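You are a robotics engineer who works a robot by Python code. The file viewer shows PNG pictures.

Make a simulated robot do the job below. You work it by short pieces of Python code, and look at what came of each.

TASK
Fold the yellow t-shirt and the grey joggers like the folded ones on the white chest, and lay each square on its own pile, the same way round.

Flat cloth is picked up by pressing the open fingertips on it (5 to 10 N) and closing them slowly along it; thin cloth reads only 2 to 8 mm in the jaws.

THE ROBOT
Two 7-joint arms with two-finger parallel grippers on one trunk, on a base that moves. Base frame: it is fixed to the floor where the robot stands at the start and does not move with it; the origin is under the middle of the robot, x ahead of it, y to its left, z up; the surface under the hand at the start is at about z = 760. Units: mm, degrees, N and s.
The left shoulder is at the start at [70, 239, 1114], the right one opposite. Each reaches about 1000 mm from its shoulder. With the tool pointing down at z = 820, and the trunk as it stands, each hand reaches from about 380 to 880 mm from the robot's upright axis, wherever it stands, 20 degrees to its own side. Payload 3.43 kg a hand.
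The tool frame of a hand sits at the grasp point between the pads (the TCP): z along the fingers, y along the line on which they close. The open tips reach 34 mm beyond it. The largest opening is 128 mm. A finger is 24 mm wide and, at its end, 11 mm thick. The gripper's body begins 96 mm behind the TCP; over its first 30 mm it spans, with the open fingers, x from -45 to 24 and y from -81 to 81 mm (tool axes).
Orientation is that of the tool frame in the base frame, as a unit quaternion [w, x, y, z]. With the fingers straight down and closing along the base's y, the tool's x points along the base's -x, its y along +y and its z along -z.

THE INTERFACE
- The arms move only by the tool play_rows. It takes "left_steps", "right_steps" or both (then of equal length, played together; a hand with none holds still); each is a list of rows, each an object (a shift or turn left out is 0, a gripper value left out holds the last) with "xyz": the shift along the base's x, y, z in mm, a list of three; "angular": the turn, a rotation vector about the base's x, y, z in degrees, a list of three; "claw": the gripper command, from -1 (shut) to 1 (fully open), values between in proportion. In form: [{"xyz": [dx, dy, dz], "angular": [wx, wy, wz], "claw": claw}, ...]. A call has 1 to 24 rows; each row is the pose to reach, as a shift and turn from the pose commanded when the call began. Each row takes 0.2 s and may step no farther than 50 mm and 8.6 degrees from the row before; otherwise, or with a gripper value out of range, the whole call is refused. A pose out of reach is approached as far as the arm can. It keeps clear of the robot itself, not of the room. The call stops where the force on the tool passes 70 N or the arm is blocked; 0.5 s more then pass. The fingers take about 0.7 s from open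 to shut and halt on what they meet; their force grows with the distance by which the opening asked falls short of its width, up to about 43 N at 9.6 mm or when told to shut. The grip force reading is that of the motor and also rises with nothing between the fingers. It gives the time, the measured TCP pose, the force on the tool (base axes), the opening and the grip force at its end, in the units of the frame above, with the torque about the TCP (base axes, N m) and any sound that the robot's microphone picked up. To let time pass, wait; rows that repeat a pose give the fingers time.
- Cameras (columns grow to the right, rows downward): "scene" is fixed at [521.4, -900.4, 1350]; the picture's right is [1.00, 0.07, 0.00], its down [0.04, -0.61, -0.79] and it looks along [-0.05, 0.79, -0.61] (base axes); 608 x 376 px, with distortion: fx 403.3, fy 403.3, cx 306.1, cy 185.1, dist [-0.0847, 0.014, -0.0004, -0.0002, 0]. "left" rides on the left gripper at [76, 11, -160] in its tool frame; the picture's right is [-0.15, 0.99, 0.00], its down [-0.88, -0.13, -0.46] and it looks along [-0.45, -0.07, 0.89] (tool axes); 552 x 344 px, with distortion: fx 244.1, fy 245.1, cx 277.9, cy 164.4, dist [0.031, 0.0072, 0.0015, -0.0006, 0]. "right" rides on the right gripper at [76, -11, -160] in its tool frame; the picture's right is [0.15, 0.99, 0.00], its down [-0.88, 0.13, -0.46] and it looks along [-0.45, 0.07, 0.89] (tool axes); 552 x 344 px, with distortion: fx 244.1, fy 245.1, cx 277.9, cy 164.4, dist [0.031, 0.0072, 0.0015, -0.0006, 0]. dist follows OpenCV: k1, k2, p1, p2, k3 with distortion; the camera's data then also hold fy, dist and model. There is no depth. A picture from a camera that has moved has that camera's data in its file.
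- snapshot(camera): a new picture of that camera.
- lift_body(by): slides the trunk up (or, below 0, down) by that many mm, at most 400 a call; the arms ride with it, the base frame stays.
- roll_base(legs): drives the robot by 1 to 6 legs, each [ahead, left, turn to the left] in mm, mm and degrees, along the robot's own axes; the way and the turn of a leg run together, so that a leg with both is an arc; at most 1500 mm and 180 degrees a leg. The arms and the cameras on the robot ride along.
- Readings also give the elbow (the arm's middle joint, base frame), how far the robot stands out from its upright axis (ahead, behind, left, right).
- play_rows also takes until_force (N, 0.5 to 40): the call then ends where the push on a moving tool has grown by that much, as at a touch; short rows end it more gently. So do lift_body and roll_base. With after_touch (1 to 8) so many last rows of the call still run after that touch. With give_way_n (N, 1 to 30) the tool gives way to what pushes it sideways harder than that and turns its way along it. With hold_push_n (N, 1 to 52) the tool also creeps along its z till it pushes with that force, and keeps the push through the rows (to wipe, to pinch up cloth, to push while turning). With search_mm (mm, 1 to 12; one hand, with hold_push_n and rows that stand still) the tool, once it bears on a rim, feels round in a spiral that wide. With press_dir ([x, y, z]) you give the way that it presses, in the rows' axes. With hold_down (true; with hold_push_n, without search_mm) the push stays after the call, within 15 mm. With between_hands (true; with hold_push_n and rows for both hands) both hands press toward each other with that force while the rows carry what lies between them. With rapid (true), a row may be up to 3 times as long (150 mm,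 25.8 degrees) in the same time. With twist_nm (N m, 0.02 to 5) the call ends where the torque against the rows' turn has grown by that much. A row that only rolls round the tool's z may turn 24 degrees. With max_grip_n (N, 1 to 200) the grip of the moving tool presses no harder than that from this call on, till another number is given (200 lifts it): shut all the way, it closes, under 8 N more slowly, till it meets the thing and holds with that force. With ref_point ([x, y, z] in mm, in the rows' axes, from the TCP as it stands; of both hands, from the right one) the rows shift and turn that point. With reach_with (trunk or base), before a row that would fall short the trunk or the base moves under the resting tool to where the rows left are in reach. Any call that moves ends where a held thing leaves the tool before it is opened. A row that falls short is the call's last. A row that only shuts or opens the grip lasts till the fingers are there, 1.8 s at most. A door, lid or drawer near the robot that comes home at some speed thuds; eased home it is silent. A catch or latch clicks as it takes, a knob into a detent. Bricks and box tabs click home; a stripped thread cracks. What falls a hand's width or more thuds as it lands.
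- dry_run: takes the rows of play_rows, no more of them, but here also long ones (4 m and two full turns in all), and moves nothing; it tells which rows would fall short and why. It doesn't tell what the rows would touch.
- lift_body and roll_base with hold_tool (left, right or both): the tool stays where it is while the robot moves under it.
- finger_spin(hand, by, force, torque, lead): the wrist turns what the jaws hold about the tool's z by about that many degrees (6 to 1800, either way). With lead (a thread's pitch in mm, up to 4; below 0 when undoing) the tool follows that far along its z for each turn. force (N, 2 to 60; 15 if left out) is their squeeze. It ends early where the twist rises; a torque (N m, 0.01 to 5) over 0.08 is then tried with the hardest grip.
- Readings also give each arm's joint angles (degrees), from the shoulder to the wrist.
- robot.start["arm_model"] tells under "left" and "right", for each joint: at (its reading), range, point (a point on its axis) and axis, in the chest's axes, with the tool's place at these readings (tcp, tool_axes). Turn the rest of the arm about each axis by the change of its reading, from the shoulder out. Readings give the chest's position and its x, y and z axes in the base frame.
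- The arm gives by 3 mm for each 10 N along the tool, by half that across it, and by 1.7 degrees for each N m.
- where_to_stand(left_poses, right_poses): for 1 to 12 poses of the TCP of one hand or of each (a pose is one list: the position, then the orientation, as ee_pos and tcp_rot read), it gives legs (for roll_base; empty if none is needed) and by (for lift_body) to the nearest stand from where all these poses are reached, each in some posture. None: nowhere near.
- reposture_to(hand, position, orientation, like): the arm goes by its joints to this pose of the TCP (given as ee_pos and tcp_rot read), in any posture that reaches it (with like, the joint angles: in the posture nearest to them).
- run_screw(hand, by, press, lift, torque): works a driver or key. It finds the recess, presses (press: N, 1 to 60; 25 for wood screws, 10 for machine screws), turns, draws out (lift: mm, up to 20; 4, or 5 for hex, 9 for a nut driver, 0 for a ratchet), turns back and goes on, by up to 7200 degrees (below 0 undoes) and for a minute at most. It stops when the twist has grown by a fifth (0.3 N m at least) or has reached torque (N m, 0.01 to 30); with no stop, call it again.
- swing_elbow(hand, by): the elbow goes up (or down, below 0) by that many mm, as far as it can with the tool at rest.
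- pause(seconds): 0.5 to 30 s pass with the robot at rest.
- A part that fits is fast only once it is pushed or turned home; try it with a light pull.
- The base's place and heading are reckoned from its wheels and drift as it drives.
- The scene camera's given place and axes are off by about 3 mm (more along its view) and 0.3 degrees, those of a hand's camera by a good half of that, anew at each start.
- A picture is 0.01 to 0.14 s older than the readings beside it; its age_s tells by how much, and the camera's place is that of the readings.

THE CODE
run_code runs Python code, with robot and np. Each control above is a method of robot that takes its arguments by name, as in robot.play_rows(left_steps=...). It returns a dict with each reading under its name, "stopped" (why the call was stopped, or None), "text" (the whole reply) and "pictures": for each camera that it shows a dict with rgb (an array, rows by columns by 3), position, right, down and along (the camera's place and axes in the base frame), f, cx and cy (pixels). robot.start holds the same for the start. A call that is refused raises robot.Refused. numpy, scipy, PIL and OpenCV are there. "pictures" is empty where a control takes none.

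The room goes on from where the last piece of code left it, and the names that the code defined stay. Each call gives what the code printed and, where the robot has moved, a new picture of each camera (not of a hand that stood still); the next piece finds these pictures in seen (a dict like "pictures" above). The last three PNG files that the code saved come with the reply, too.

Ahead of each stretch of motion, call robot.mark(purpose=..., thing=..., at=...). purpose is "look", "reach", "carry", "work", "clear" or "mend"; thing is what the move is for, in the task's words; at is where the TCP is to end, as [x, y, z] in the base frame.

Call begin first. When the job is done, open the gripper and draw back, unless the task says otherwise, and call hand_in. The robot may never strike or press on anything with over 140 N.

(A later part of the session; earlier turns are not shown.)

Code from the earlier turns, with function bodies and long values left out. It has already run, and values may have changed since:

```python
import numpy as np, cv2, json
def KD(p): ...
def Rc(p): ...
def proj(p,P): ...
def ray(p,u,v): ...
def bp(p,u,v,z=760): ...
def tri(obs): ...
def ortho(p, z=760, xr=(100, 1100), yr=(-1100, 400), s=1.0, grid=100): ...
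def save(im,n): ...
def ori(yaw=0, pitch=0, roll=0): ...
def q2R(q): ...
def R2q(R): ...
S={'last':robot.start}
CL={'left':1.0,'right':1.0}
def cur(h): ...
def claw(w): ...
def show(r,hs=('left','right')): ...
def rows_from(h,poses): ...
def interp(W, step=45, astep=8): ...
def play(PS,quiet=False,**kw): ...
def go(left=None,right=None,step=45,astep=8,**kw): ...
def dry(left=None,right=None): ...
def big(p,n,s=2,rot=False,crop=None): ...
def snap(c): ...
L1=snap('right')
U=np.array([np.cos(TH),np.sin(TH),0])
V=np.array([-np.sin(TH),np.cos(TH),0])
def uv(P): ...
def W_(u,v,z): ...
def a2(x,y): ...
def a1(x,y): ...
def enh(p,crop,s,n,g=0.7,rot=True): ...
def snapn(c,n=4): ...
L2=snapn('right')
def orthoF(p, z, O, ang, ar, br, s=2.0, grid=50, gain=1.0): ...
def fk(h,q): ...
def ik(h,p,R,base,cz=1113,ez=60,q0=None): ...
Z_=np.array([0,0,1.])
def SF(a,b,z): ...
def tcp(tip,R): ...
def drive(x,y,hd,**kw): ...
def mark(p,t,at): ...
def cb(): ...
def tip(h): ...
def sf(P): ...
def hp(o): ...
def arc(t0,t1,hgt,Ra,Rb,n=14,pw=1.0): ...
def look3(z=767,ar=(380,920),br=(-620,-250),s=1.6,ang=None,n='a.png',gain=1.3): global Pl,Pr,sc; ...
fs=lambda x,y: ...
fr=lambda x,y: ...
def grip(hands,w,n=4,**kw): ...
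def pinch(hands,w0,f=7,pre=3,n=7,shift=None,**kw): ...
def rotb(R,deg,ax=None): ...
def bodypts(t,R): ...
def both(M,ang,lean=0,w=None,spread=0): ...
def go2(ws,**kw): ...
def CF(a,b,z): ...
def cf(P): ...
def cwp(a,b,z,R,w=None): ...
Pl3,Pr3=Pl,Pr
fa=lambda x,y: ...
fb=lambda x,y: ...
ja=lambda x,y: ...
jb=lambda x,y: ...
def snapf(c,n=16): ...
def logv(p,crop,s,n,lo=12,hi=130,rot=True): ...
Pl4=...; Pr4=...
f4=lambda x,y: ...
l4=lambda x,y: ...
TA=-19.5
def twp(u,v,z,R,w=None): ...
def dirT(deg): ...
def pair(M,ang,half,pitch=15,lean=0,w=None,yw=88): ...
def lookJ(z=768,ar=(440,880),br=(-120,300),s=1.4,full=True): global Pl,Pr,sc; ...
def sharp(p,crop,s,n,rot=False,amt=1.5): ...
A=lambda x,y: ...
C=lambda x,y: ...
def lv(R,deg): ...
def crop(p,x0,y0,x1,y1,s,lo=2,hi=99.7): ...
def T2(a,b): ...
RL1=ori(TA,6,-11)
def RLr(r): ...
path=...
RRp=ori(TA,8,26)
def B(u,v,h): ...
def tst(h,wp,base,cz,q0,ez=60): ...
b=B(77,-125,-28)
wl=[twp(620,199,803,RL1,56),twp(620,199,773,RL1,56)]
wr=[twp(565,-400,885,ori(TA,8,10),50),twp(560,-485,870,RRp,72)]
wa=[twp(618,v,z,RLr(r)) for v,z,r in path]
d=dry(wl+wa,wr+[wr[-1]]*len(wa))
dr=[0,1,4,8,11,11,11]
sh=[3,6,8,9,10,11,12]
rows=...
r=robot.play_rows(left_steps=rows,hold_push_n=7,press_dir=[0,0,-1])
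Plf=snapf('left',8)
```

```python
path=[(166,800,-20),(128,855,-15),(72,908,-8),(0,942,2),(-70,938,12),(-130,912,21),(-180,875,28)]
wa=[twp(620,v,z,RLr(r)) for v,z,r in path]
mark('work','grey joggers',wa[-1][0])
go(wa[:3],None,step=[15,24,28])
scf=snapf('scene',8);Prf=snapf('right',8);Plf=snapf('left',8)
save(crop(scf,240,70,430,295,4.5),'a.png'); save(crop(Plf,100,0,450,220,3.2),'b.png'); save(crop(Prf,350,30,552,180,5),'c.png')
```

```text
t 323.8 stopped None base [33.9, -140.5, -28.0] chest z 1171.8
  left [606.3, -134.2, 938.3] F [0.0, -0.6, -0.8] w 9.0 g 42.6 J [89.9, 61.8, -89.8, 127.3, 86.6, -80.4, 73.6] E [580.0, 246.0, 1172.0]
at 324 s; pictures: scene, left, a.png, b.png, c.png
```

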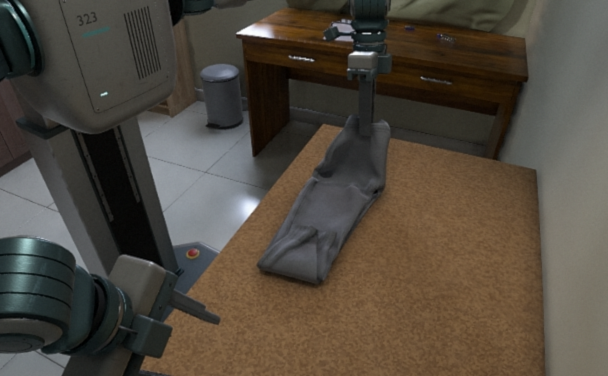

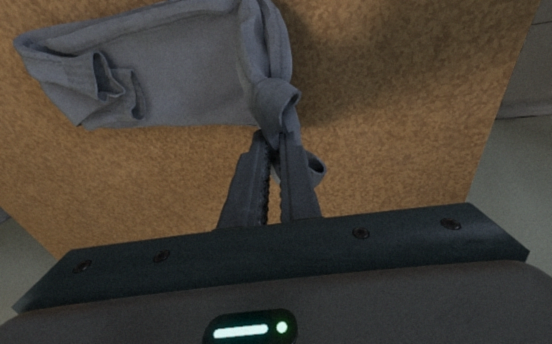

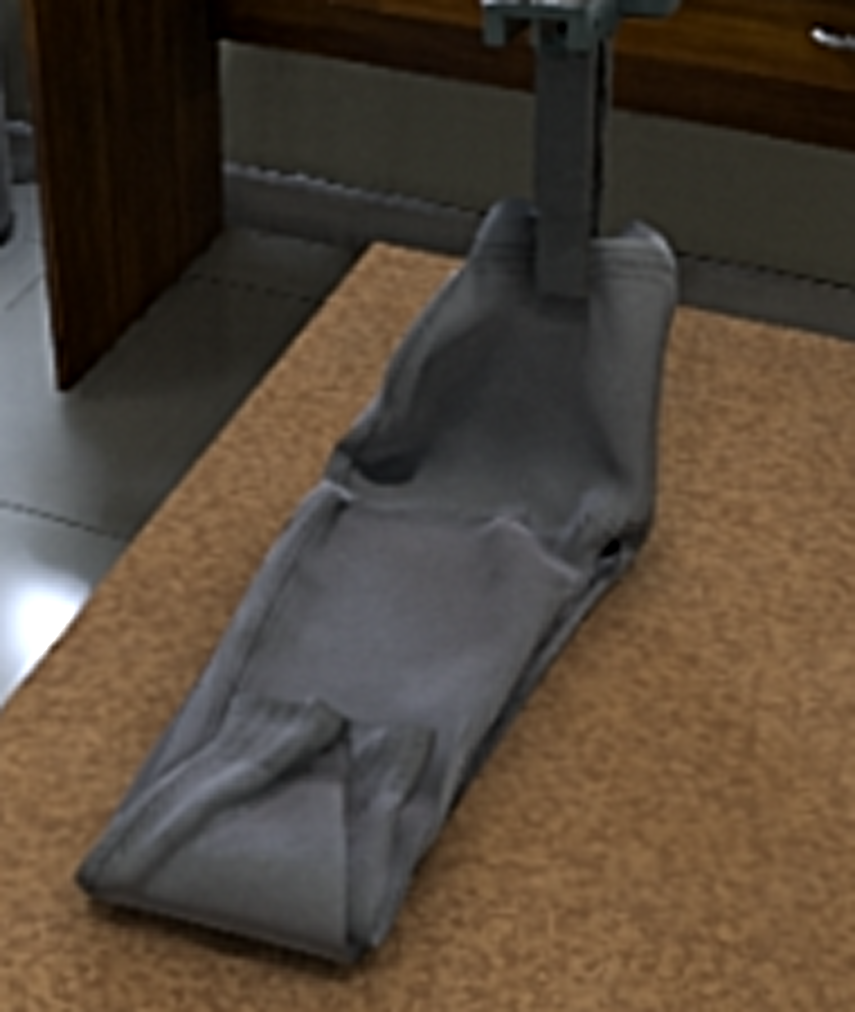

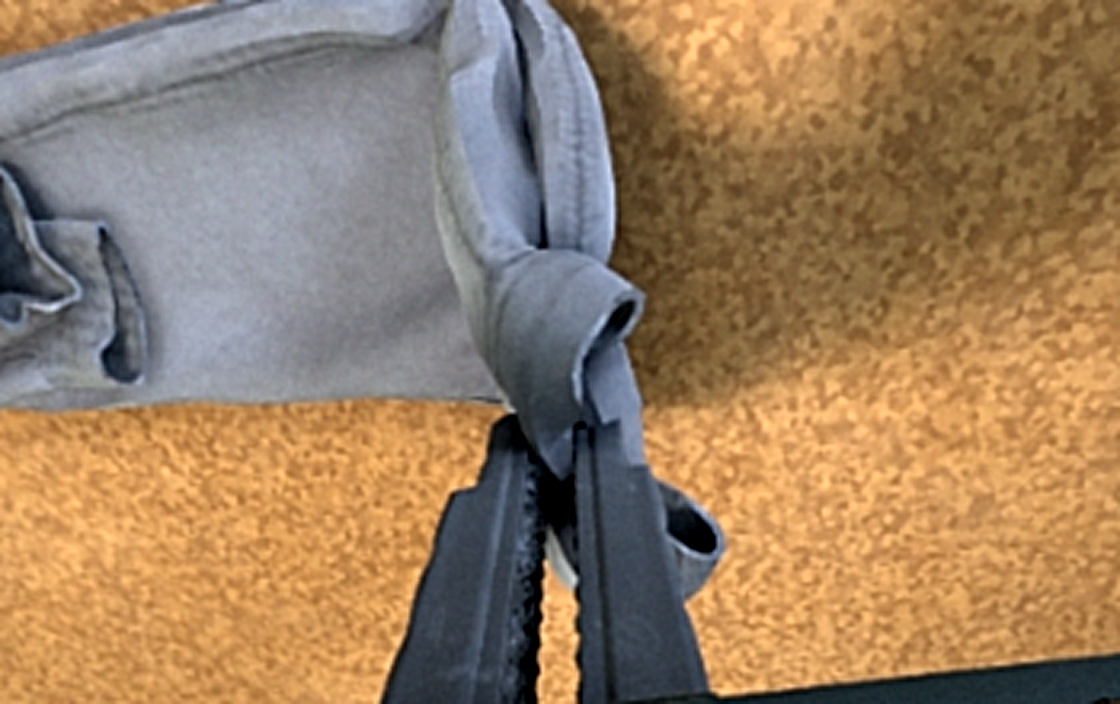

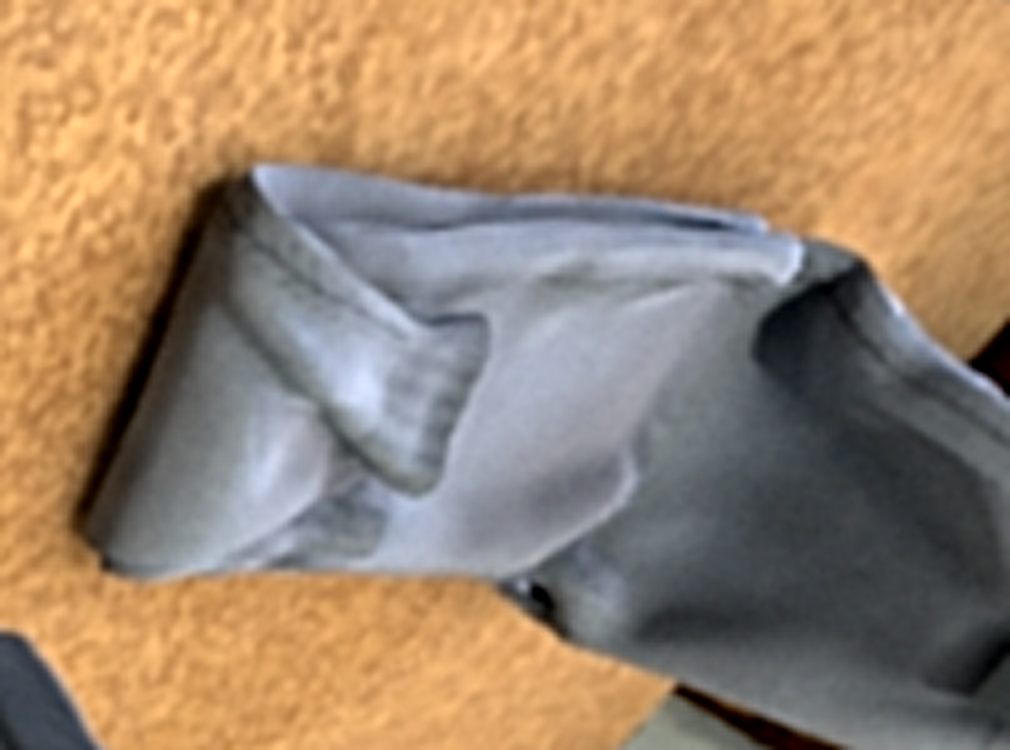

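```python
path=[(5,960,2),(-68,960,14),(-132,928,26),(-178,882,36),(-198,852,42)]
wa=[twp(620,v,z,RLr(r)) for v,z,r in path]
d=dry(wa+[twp(620,-225,832,RLr(45)),twp(620,-270,835,RLr(45))],None)
d=dry(wa,None)
if 'every row' in d['text']:
    mark('work','grey joggers',wa[-1][0])
    go(wa,None,step=[28,28,26,22,15])
scf=snapf('scene',8);Prf=snapf('right',8);Plf=snapf('left',8)
save(np.hstack([orthoF(p,790,(0,0),TA,(450,750),(-320,60),1.4,gain=1.6) for p in (scf,Plf,Prf)]),'a.png')
save(crop(scf,240,140,430,295,5),'b.png'); save(crop(Plf,100,0,552,220,2.8),'c.png')
```

```text
every row is in reach
every row is in reach
t 329.0 stopped None base [33.9, -140.5, -28.0] chest z 1171.9
  left [508.1, -413.5, 877.0] F [-0.9, 0.6, 2.2] w 8.7 g 42.6 J [95.5, -11.2, -117.5, 77.0, 99.6, -105.9, 95.1] E [519.0, -258.0, 1197.0]
at 329 s; pictures: scene, left, a.png, b.png, c.png
```

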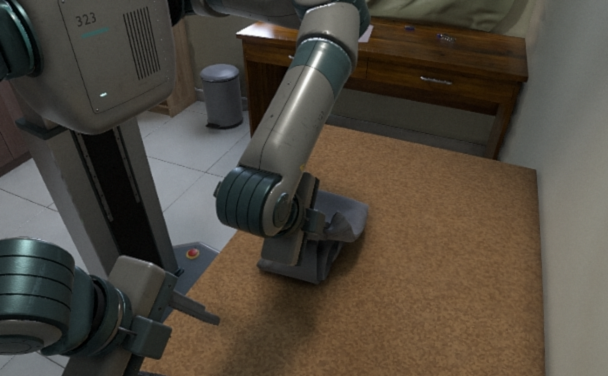

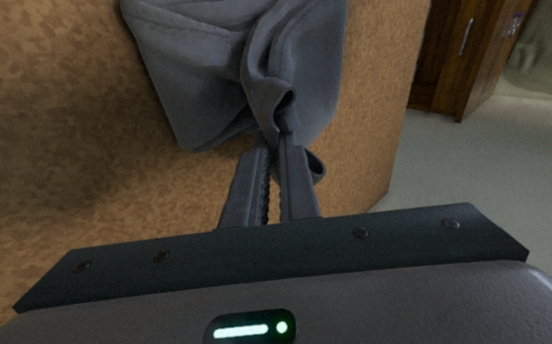

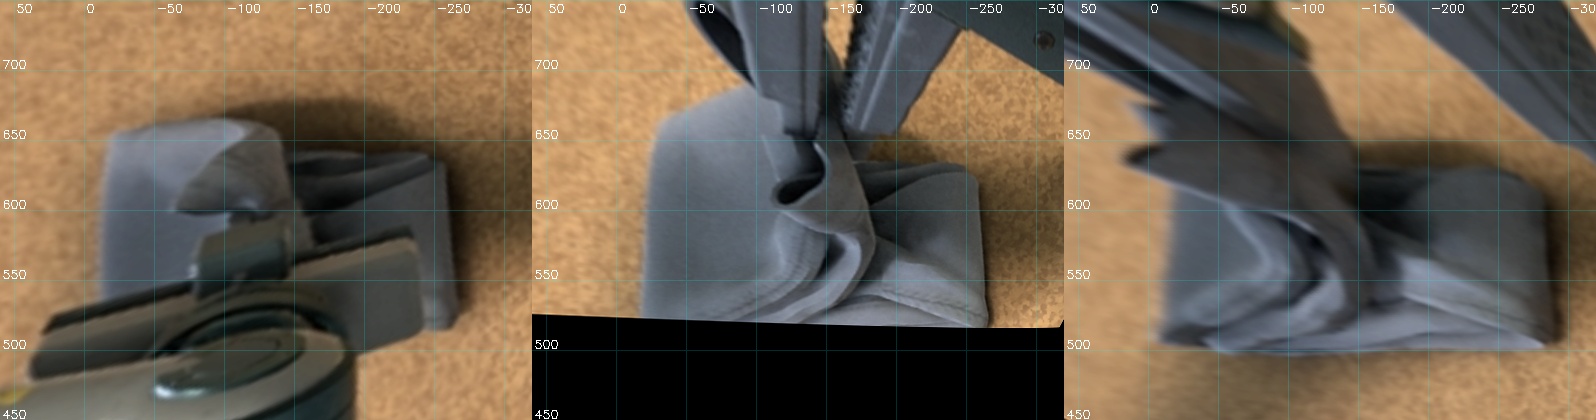

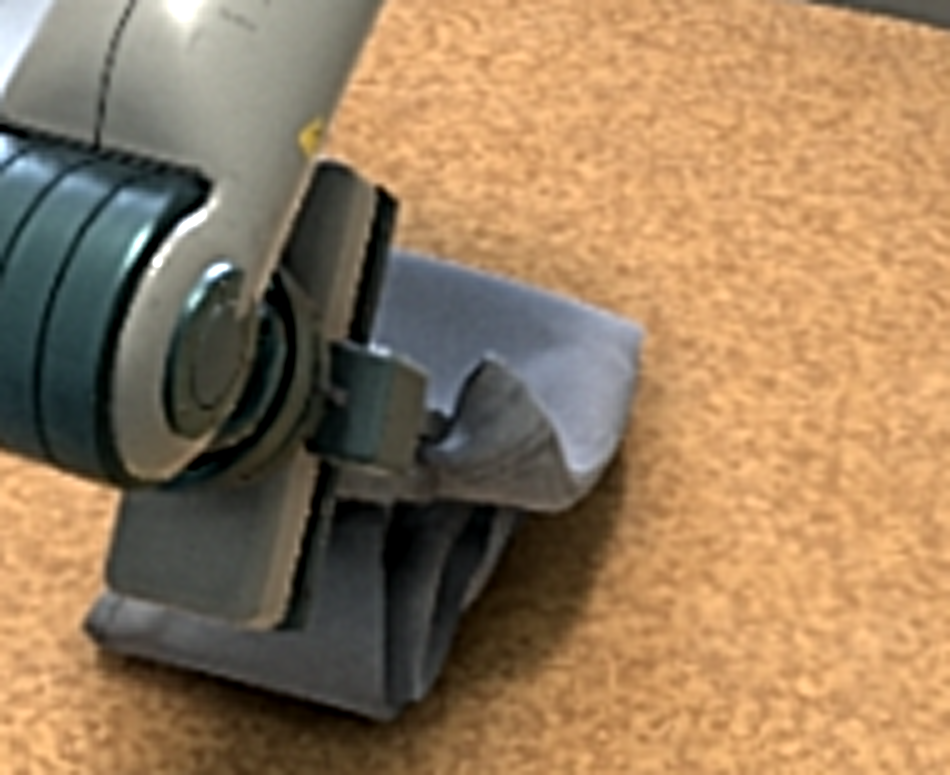

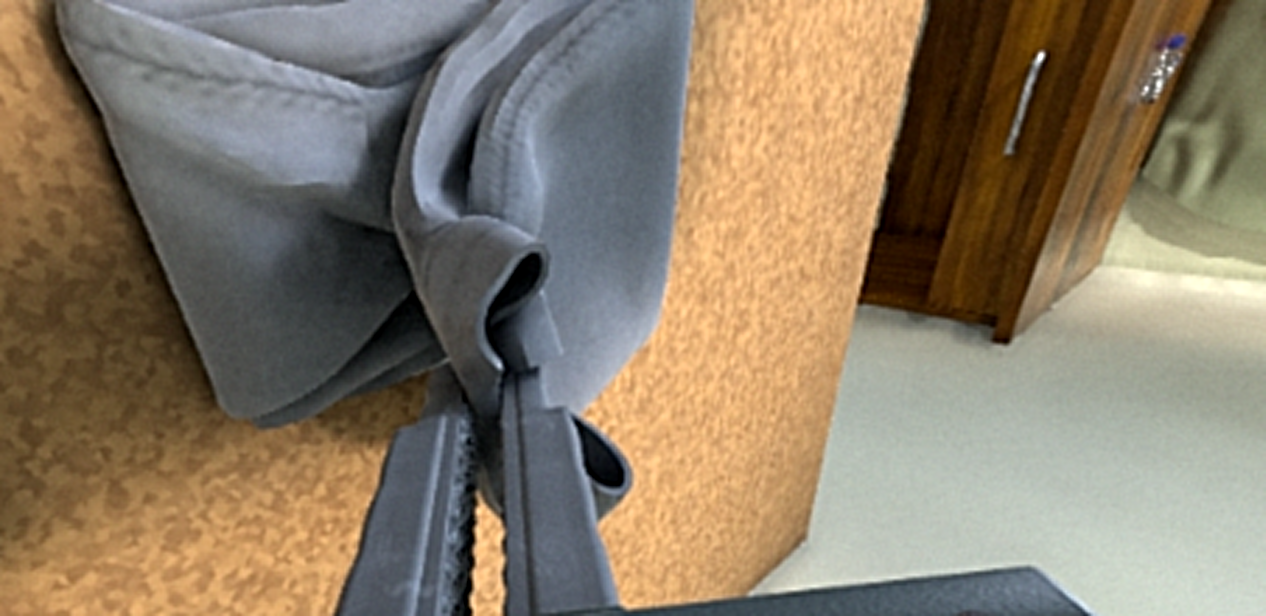

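```python
w=[twp(620,-210,826,RLr(45)),twp(620,-214,826,RLr(45),22),twp(620,-272,824,RLr(42),22),twp(620,-280,855,RLr(36),22),twp(612,-200,925,RLr(12),40)]
d=dry(w,None)
if 'every row' in d['text']:
    mark('work','grey joggers',w[0][0])
    go(w[:1],None,step=[10])
    mark('clear','grey joggers',w[-1][0])
    go(w[1:],None,step=[1.1,10,20,30])
scf=snapf('scene',8);Prf=snapf('right',8);Plf=snapf('left',8)
save(np.hstack([orthoF(p,810,(0,0),TA,(450,750),(-320,60),1.4,gain=1.6) for p in (scf,Plf,Prf)]),'a.png')
save(crop(scf,240,170,400,295,7),'b.png'); save(crop(Plf,180,0,500,190,3.6),'c.png')
```

```text
every row is in reach
t 330.3 stopped None base [33.9, -140.5, -28.0] chest z 1171.9
  left [504.7, -427.4, 849.3] F [-0.7, 0.2, 2.9] w 8.4 g 43.1 J [91.5, -15.4, -119.9, 69.0, 98.5, -107.7, 92.5] E [498.0, -280.0, 1166.0]
t 334.3 stopped None base [33.8, -140.5, -28.0] chest z 1170.7
  left [504.0, -398.0, 958.0] F [-0.3, 0.1, 0.8] w 39.8 g 0.0 J [103.8, 9.1, -103.7, 103.0, 96.7, -88.7, 100.7] E [592.0, -128.0, 1265.0]
at 334 s; pictures: scene, left, a.png, b.png, c.png
```

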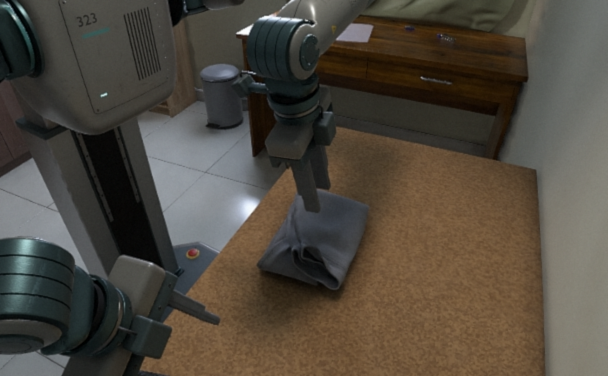

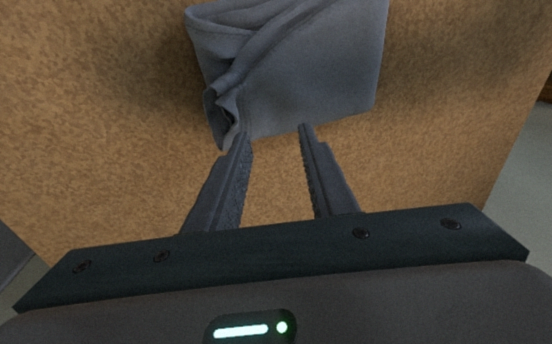

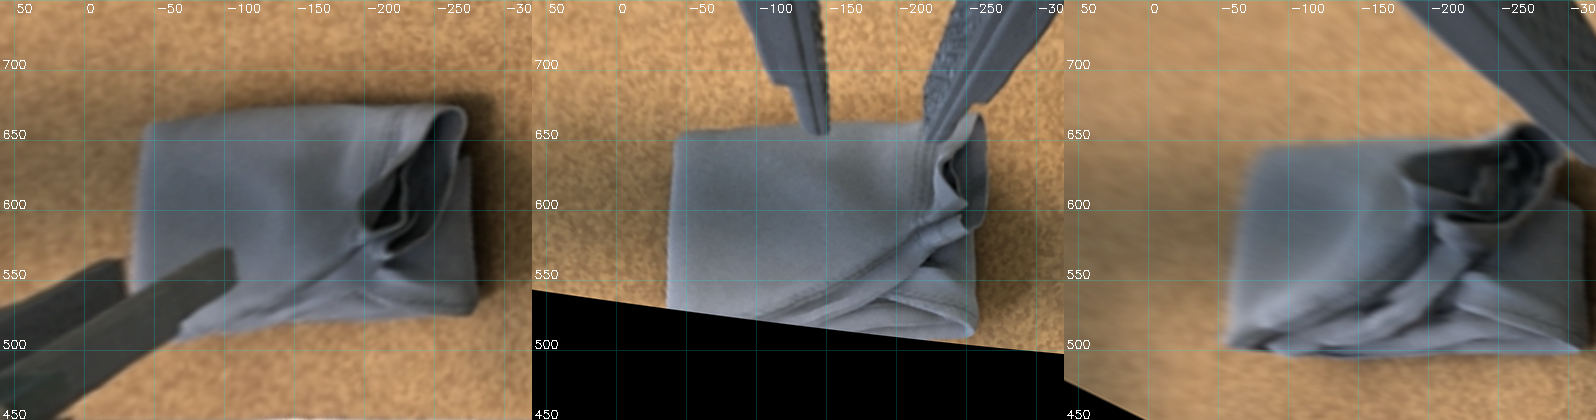

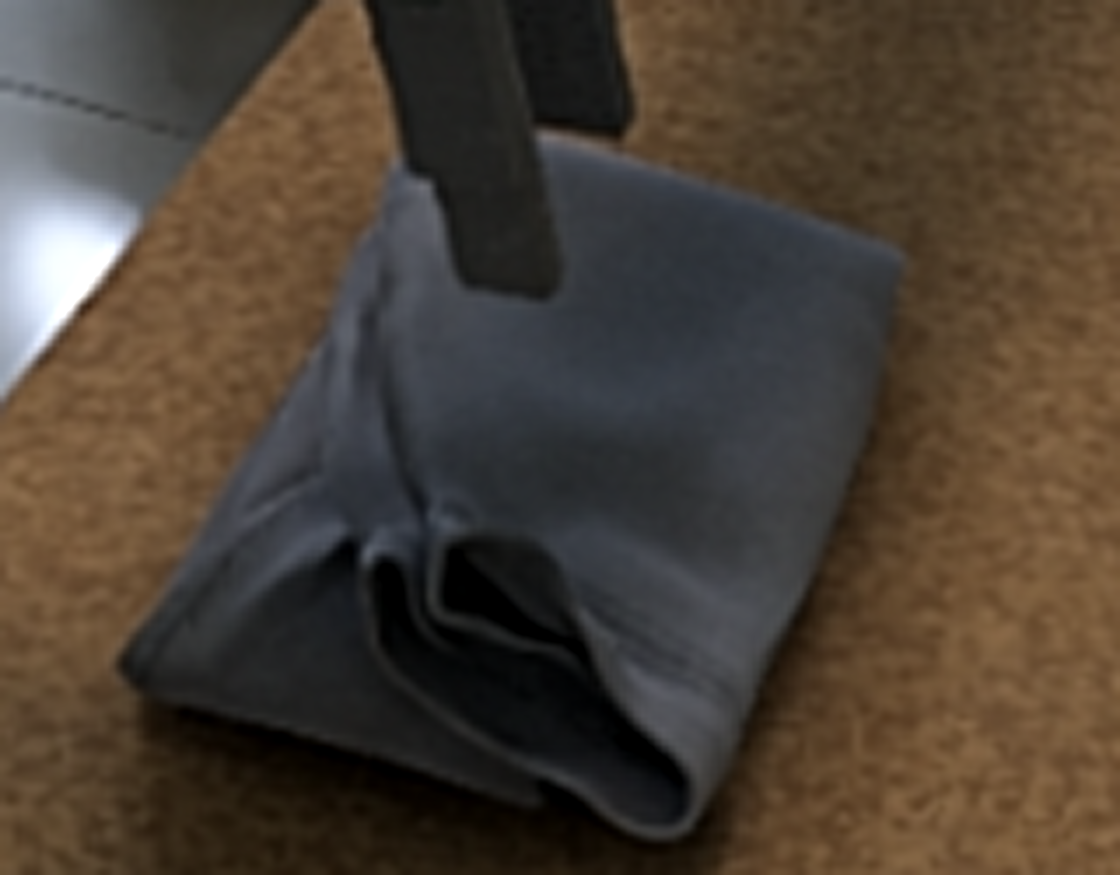

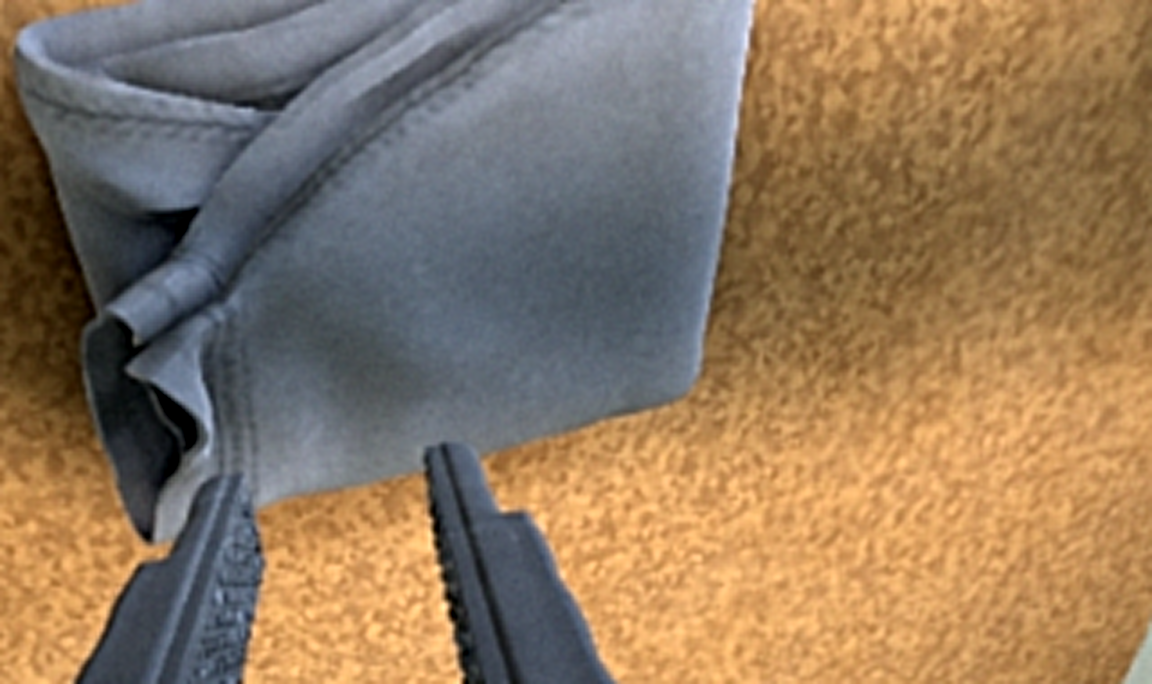

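```python
pics={}
for k,v in list(globals().items()):
    if isinstance(v,dict) and 'rgb' in v and 'position' in v: pics[k]=v
    elif isinstance(v,dict) and k not in('pics',):
        for k2,v2 in v.items():
            if isinstance(v2,dict) and 'rgb' in v2 and 'position' in v2: pics[k+'.'+str(k2)]=v2
for k,v in robot.start['pictures'].items(): pics['start.'+k]=v
for k,v in pics.items():
    if abs(v['position'][2]-1350)>3: print(k,np.round(uv(v['position'])),np.round(uv(v['along']),2))
def RLf(r,p=0,dy=0): return ori(TA-180+dy,p,r)
def RRr(r,p=0,dy=0): return ori(TA+dy,p,r)
r=S['last']; qL=list(r['left_joint angles']); qL[6]-=180; qR=r['right_joint angles']
st=(77,-125,-28); print(st)
for wp in [twp(580,-46,772,RLf(20)),twp(580,-60,772,RLf(42)),twp(580,-65,920,RLf(35))]: tst('left',wp,B(*st),1171,qL)
for wp in [twp(604,-234,776,RRr(22)),twp(604,-212,776,RRr(45)),twp(604,-210,930,RRr(30))]: tst('right',wp,B(*st),1171,qR)
for st in [(-200,-360,-80),(-170,-350,-88),(-120,-345,-95),(-60,-345,-100)]:
    print(st)
    for dz in (0,90):
        tst('left',twp(-125,-820,828+dz,RLf(38)),B(*st),1171,qL); tst('right',twp(-100,-985,850+dz,RRr(15)),B(*st),1171,qR)
```

```text
seen.right [ 461. -580. 1026.] [ 0.56  0.45 -0.7 ]
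seen.left [ 516. -228. 1107.] [ 0.54  0.12 -0.83]
P0.right [ 455. -337. 1204.] [ 0.4   0.21 -0.89]
P0.left [ 549.  173. 1170.] [ 0.44  0.09 -0.89]
L1 [ 565. -381. 1200.] [-0.11 -0.96 -0.26]
L2 [ 278. -587. 1258.] [-0.15 -0.69 -0.71]
Pl [ 503.  233. 1010.] [ 0.6  -0.14 -0.79]
Pr [ 490. -134. 1073.] [ 0.57 -0.24 -0.79]
Pl1 [ 631. -468. 1170.] [ 0.41 -0.2  -0.89]
Pr1 [ 356. -716. 1192.] [ 0.52  0.09 -0.85]
Pr_old [ 572. -592. 1003.] [ 0.37  0.69 -0.62]
Pl3 [ 291. -697. 1201.] [-0.07 -0.57 -0.82]
Pr3 [-123. -709. 1202.] [ 0.11 -0.56 -0.82]
Pr4 [-452. -938.  963.] [ 0.95 -0.02 -0.31]
Pl4 [ 313. -764. 1144.] [-0.07 -0.54 -0.84]
Pl5 [ 599.   80. 1144.] [ 0.52 -0.16 -0.84]
Pr5 [ 546. -395. 1145.] [ 0.37  0.53 -0.76]
Pl6 [ 774.  325. 1069.] [-0.29 -0.59 -0.75]
Pr6 [ 485. -129. 1060.] [ 0.4   0.58 -0.71]
Prf [ 461. -580. 1026.] [ 0.56  0.45 -0.7 ]
Plf [ 516. -228. 1107.] [ 0.54  0.12 -0.83]
start.right [ 455. -337. 1204.] [ 0.4   0.21 -0.89]
start.left [ 549.  173. 1170.] [ 0.44  0.09 -0.89]
(77, -125, -28)
   left err 0.0 [104.0, 41.0, -136.0, 123.0, 78.0, -34.0, -90.0] elbow [ 549.  313. 1231.] wrist [ 580.   46. 1026.]
   left err 0.0 [104.0, 45.0, -147.0, 120.0, 121.0, -4.0, -142.0] elbow [ 529.  347. 1218.] wrist [580. 121. 973.]
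   left err 0.0 [106.0, 56.0, -116.0, 128.0, 100.0, -41.0, -107.0] elbow [ 483.  401. 1231.] wrist [ 580.   90. 1141.]
   right err 0.0 [101.0, 23.0, -131.0, 106.0, 105.0, -32.0, 59.0] elbow [ 480. -574. 1231.] wrist [ 604. -335. 1026.]
   right err 0.0 [97.0, 28.0, -136.0, 102.0, 164.0, -19.0, -5.0] elbow [ 465. -606. 1199.] wrist [ 604. -403.  967.]
   right err 0.0 [100.0, 34.0, -105.0, 110.0, 110.0, -51.0, 60.0] elbow [ 441. -634. 1231.] wrist [ 604. -345. 1164.]
(-200, -360, -80)
   left err 0.0 [100.0, -11.0, -122.0, 126.0, 41.0, -74.0, 34.0] elbow [ 149. -711. 1231.] wrist [-125. -654. 1041.]
   right err 0.0 [102.0, 37.0, -119.0, 90.0, 116.0, -72.0, -17.0] elbow [-401. -959. 1231.] wrist [ -100. -1055.  1111.]
   left err 0.0 [99.0, -4.0, -104.0, 129.0, 51.0, -84.0, 21.0] elbow [ 195. -696. 1231.] wrist [-125. -654. 1131.]
   right err 0.0 [101.0, 40.0, -103.0, 90.0, 113.0, -87.0, -13.0] elbow [-422. -957. 1231.] wrist [ -100. -1055.  1201.]
(-170, -350, -88)
   left err 0.0 [100.0, -10.0, -122.0, 127.0, 43.0, -78.0, 39.0] elbow [ 140. -744. 1231.] wrist [-125. -654. 1041.]
   right err 0.0 [101.0, 28.0, -119.0, 83.0, 118.0, -73.0, -24.0] elbow [-388. -924. 1231.] wrist [ -100. -1055.  1111.]
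   left err 0.0 [99.0, -2.0, -104.0, 130.0, 52.0, -88.0, 26.0] elbow [ 188. -734. 1231.] wrist [-125. -654. 1131.]
   right err 0.0 [100.0, 31.0, -102.0, 83.0, 114.0, -89.0, -19.0] elbow [-409. -922. 1231.] wrist [ -100. -1055.  1201.]
(-120, -345, -95)
   left err 0.0 [100.0, -11.0, -122.0, 125.0, 47.0, -81.0, 44.0] elbow [ 127. -774. 1231.] wrist [-125. -654. 1041.]
   right err 0.0 [100.0, 23.0, -119.0, 79.0, 120.0, -75.0, -30.0] elbow [-371. -892. 1231.] wrist [ -100. -1055.  1111.]
   left err 0.0 [99.0, -4.0, -104.0, 128.0, 55.0, -92.0, 32.0] elbow [ 176. -772. 1231.] wrist [-125. -654. 1131.]
   right err 0.0 [99.0, 27.0, -102.0, 80.0, 114.0, -90.0, -25.0] elbow [-394. -890. 1231.] wrist [ -100. -1055.  1201.]
(-60, -345, -100)
   left err 0.0 [101.0, -15.0, -120.0, 121.0, 52.0, -82.0, 47.0] elbow [ 119. -790. 1231.] wrist [-125. -654. 1041.]
   right err 0.0 [100.0, 23.0, -119.0, 79.0, 119.0, -76.0, -35.0] elbow [-356. -869. 1231.] wrist [ -100. -1055.  1111.]
   left err 0.0 [99.0, -8.0, -104.0, 124.0, 58.0, -94.0, 35.0] elbow [ 165. -795. 1231.] wrist [-125. -654. 1131.]
   right err 0.0 [99.0, 26.0, -102.0, 79.0, 113.0, -91.0, -30.0] elbow [-378. -864. 1231.] wrist [ -100. -1055.  1201.]
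at 334 s; pictures: none, as the robot has not moved
```

```python
g=lambda p:np.clip((p['rgb'][::-1,::-1]/255.)**0.75*280,0,255).astype(np.uint8)
save(cv2.resize(np.vstack([np.hstack([g(L1),g(L2)]),np.hstack([g(Pl3),g(Pr3)]),np.hstack([g(Pl4),g(Pr4)])]),None,fx=1.35,fy=1.35),'a.png')
save(np.hstack([orthoF(Pr3,822,(0,0),TA,(-260,40),(-1090,-710),2,gain=1.4),orthoF(Plf,805,(0,0),TA,(440,740),(-330,50),2,gain=1.5)]),'b.png')
```

```text
at 334 s; pictures: a.png, b.png
```

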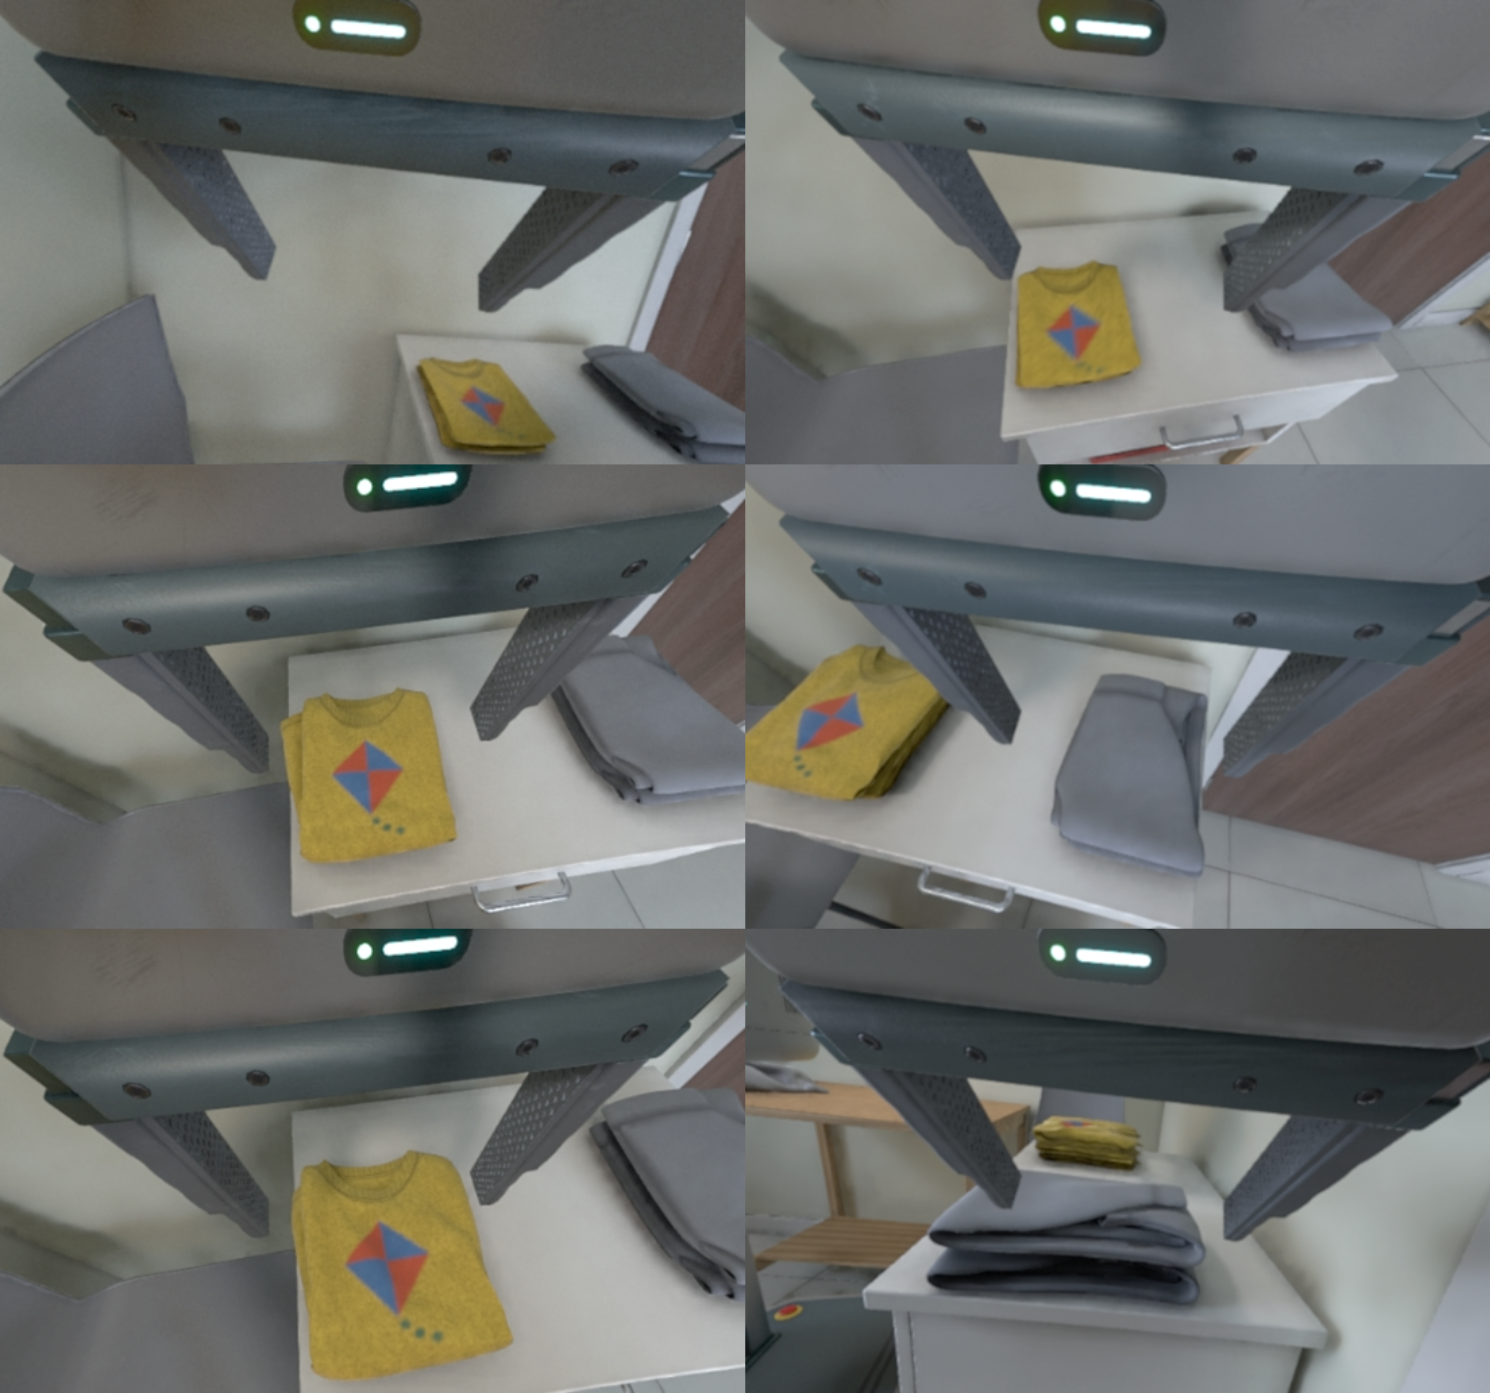

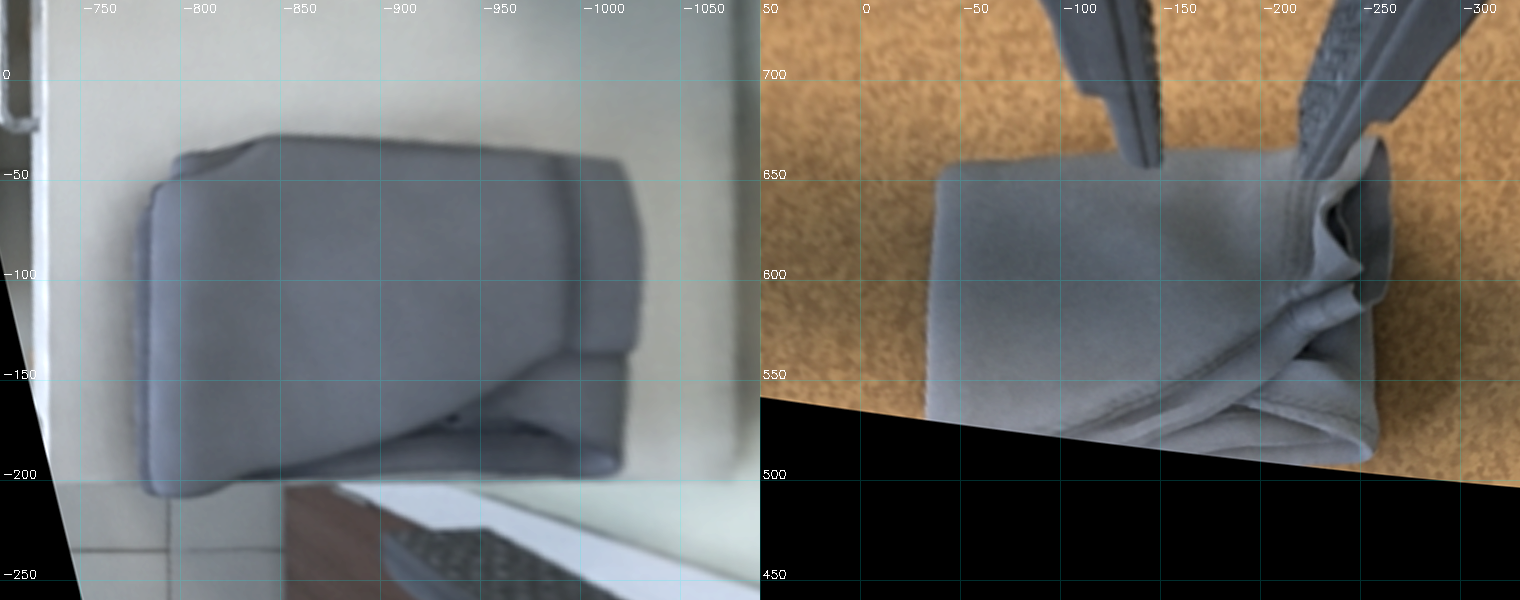

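```python
wl=[twp(600,-135,920,RLf(-2,4,120),48),twp(588,-80,900,RLf(9,2,60),54),twp(580,-40,850,RLf(19),58)]
wr=[twp(575,-405,880,RRr(25,5),74),twp(590,-320,886,RRr(23,2),75),twp(604,-237,875,RRr(21),76)]
d=dry(wl+[twp(580,-42,772,RLf(19)),twp(580,-60,772,RLf(38))],wr+[twp(604,-236,776,RRr(21)),twp(604,-214,776,RRr(42))])
if 'every row' in d['text']:
    mark('reach','grey joggers',wl[-1][0])
    go(wl,wr,step=30,astep=8.4)
scf=snapf('scene',8);Prf=snapf('right',8);Plf=snapf('left',8)
save(np.hstack([orthoF(p,785,(0,0),TA,(450,720),(-310,30),2.2,gain=1.6,grid=25) for p in (Plf,Prf)]),'a.png')
print(uv(Plf['position']),uv(Prf['position']))
```

```text
every row is in reach
t 340.4 stopped None base [33.9, -140.5, -28.0] chest z 1171.1
  left [537.2, -220.4, 882.2] F [0.6, -0.8, -0.8] w 58.0 g 0.0 J [91.8, 52.1, -103.9, 128.0, 85.1, -60.6, -95.8] E [610.0, 181.0, 1173.0]
  right [487.2, -435.1, 907.6] F [-0.7, 0.3, 0.2] w 75.3 g 0.0 J [96.5, 32.3, -105.3, 111.1, 99.5, -57.6, 65.7] E [219.0, -744.0, 1206.0]
[ 657.23954893   13.3572198  1036.5       ] [ 530.32430641 -315.46893672 1052.5       ]
at 340 s; pictures: scene, right, left, a.png
```

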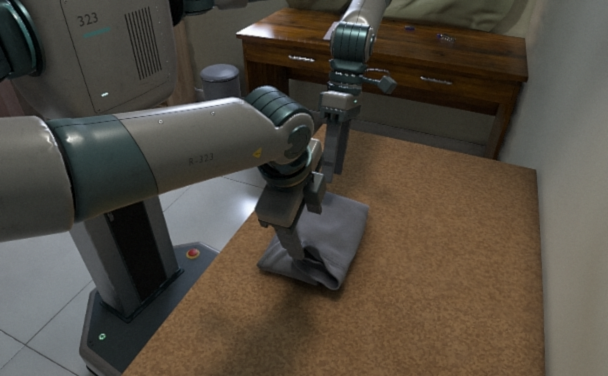

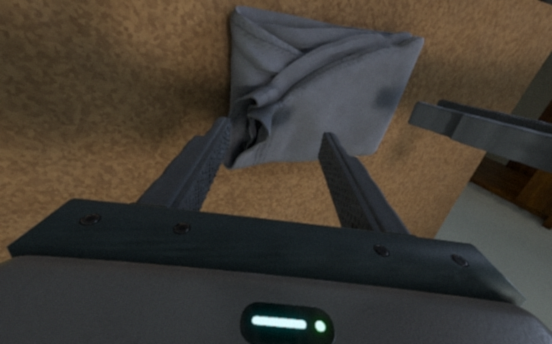

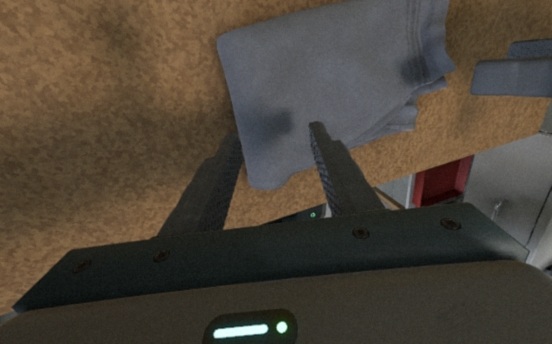

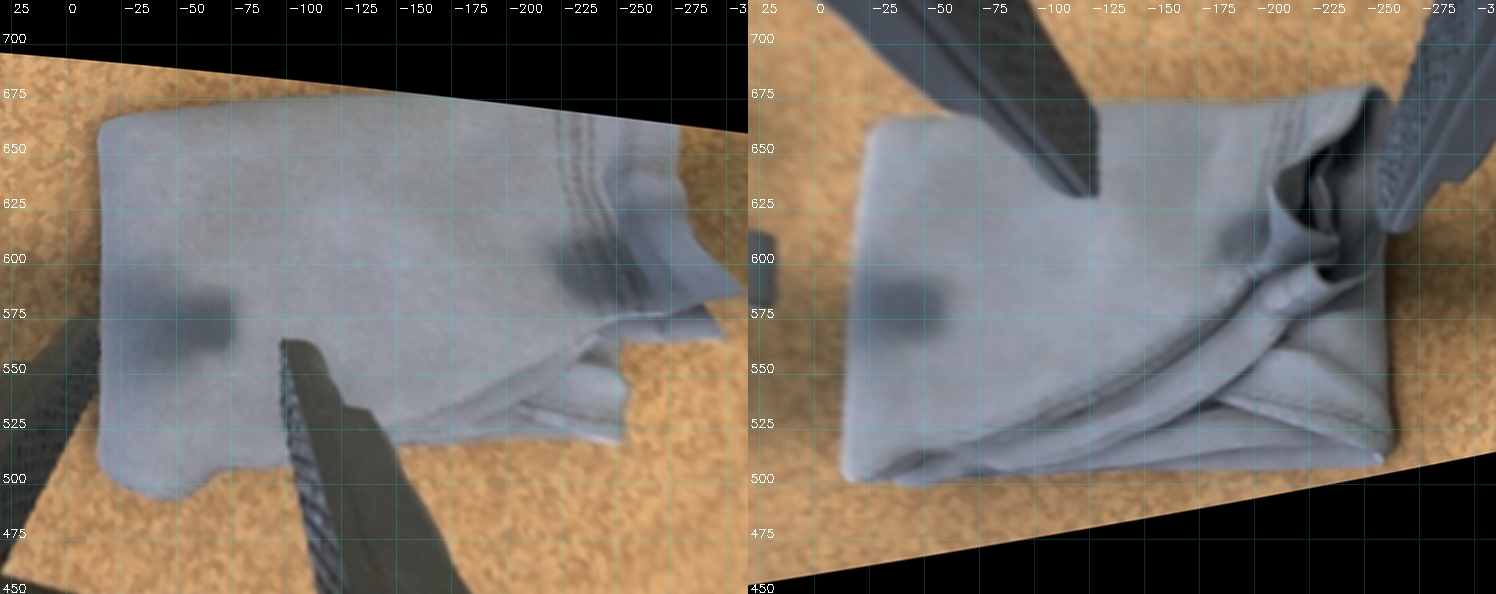

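```python
wl=[twp(581,-37,815,RLf(19),54),twp(581,-37,776,RLf(19),54)]
wr=[twp(606,-235.5,835,RRr(21),70),twp(606,-235.5,780,RRr(21),70)]
mark('reach','grey joggers',wr[-1][0])
go(wl,wr,step=[20,11])
print(uv(tip('left')),uv(tip('right')))
scf=snapf('scene',8);Prf=snapf('right',8);Plf=snapf('left',8)
save(crop(Prf,170,0,470,200,4),'a.png'); save(crop(scf,240,170,400,305,6),'b.png')
```

```text
t 342.6 stopped None base [33.9, -140.5, -28.0] chest z 1171.0
  left [538.8, -218.9, 809.0] F [0.8, -0.3, 0.2] w 54.9 g 0.0 J [84.9, 50.8, -108.0, 124.7, 76.0, -55.1, -95.7] E [611.0, 174.0, 1135.0]
  right [488.5, -435.4, 812.3] F [-1.1, 0.6, 3.7] w 69.4 g 0.3 J [88.0, 30.8, -109.2, 107.3, 91.2, -51.6, 65.3] E [229.0, -738.0, 1147.0]
[581.03244098 -37.5696653  776.85631783] [ 605.75451555 -235.04103435  780.6108382 ]
at 343 s; pictures: scene, right, left, a.png, b.png
```

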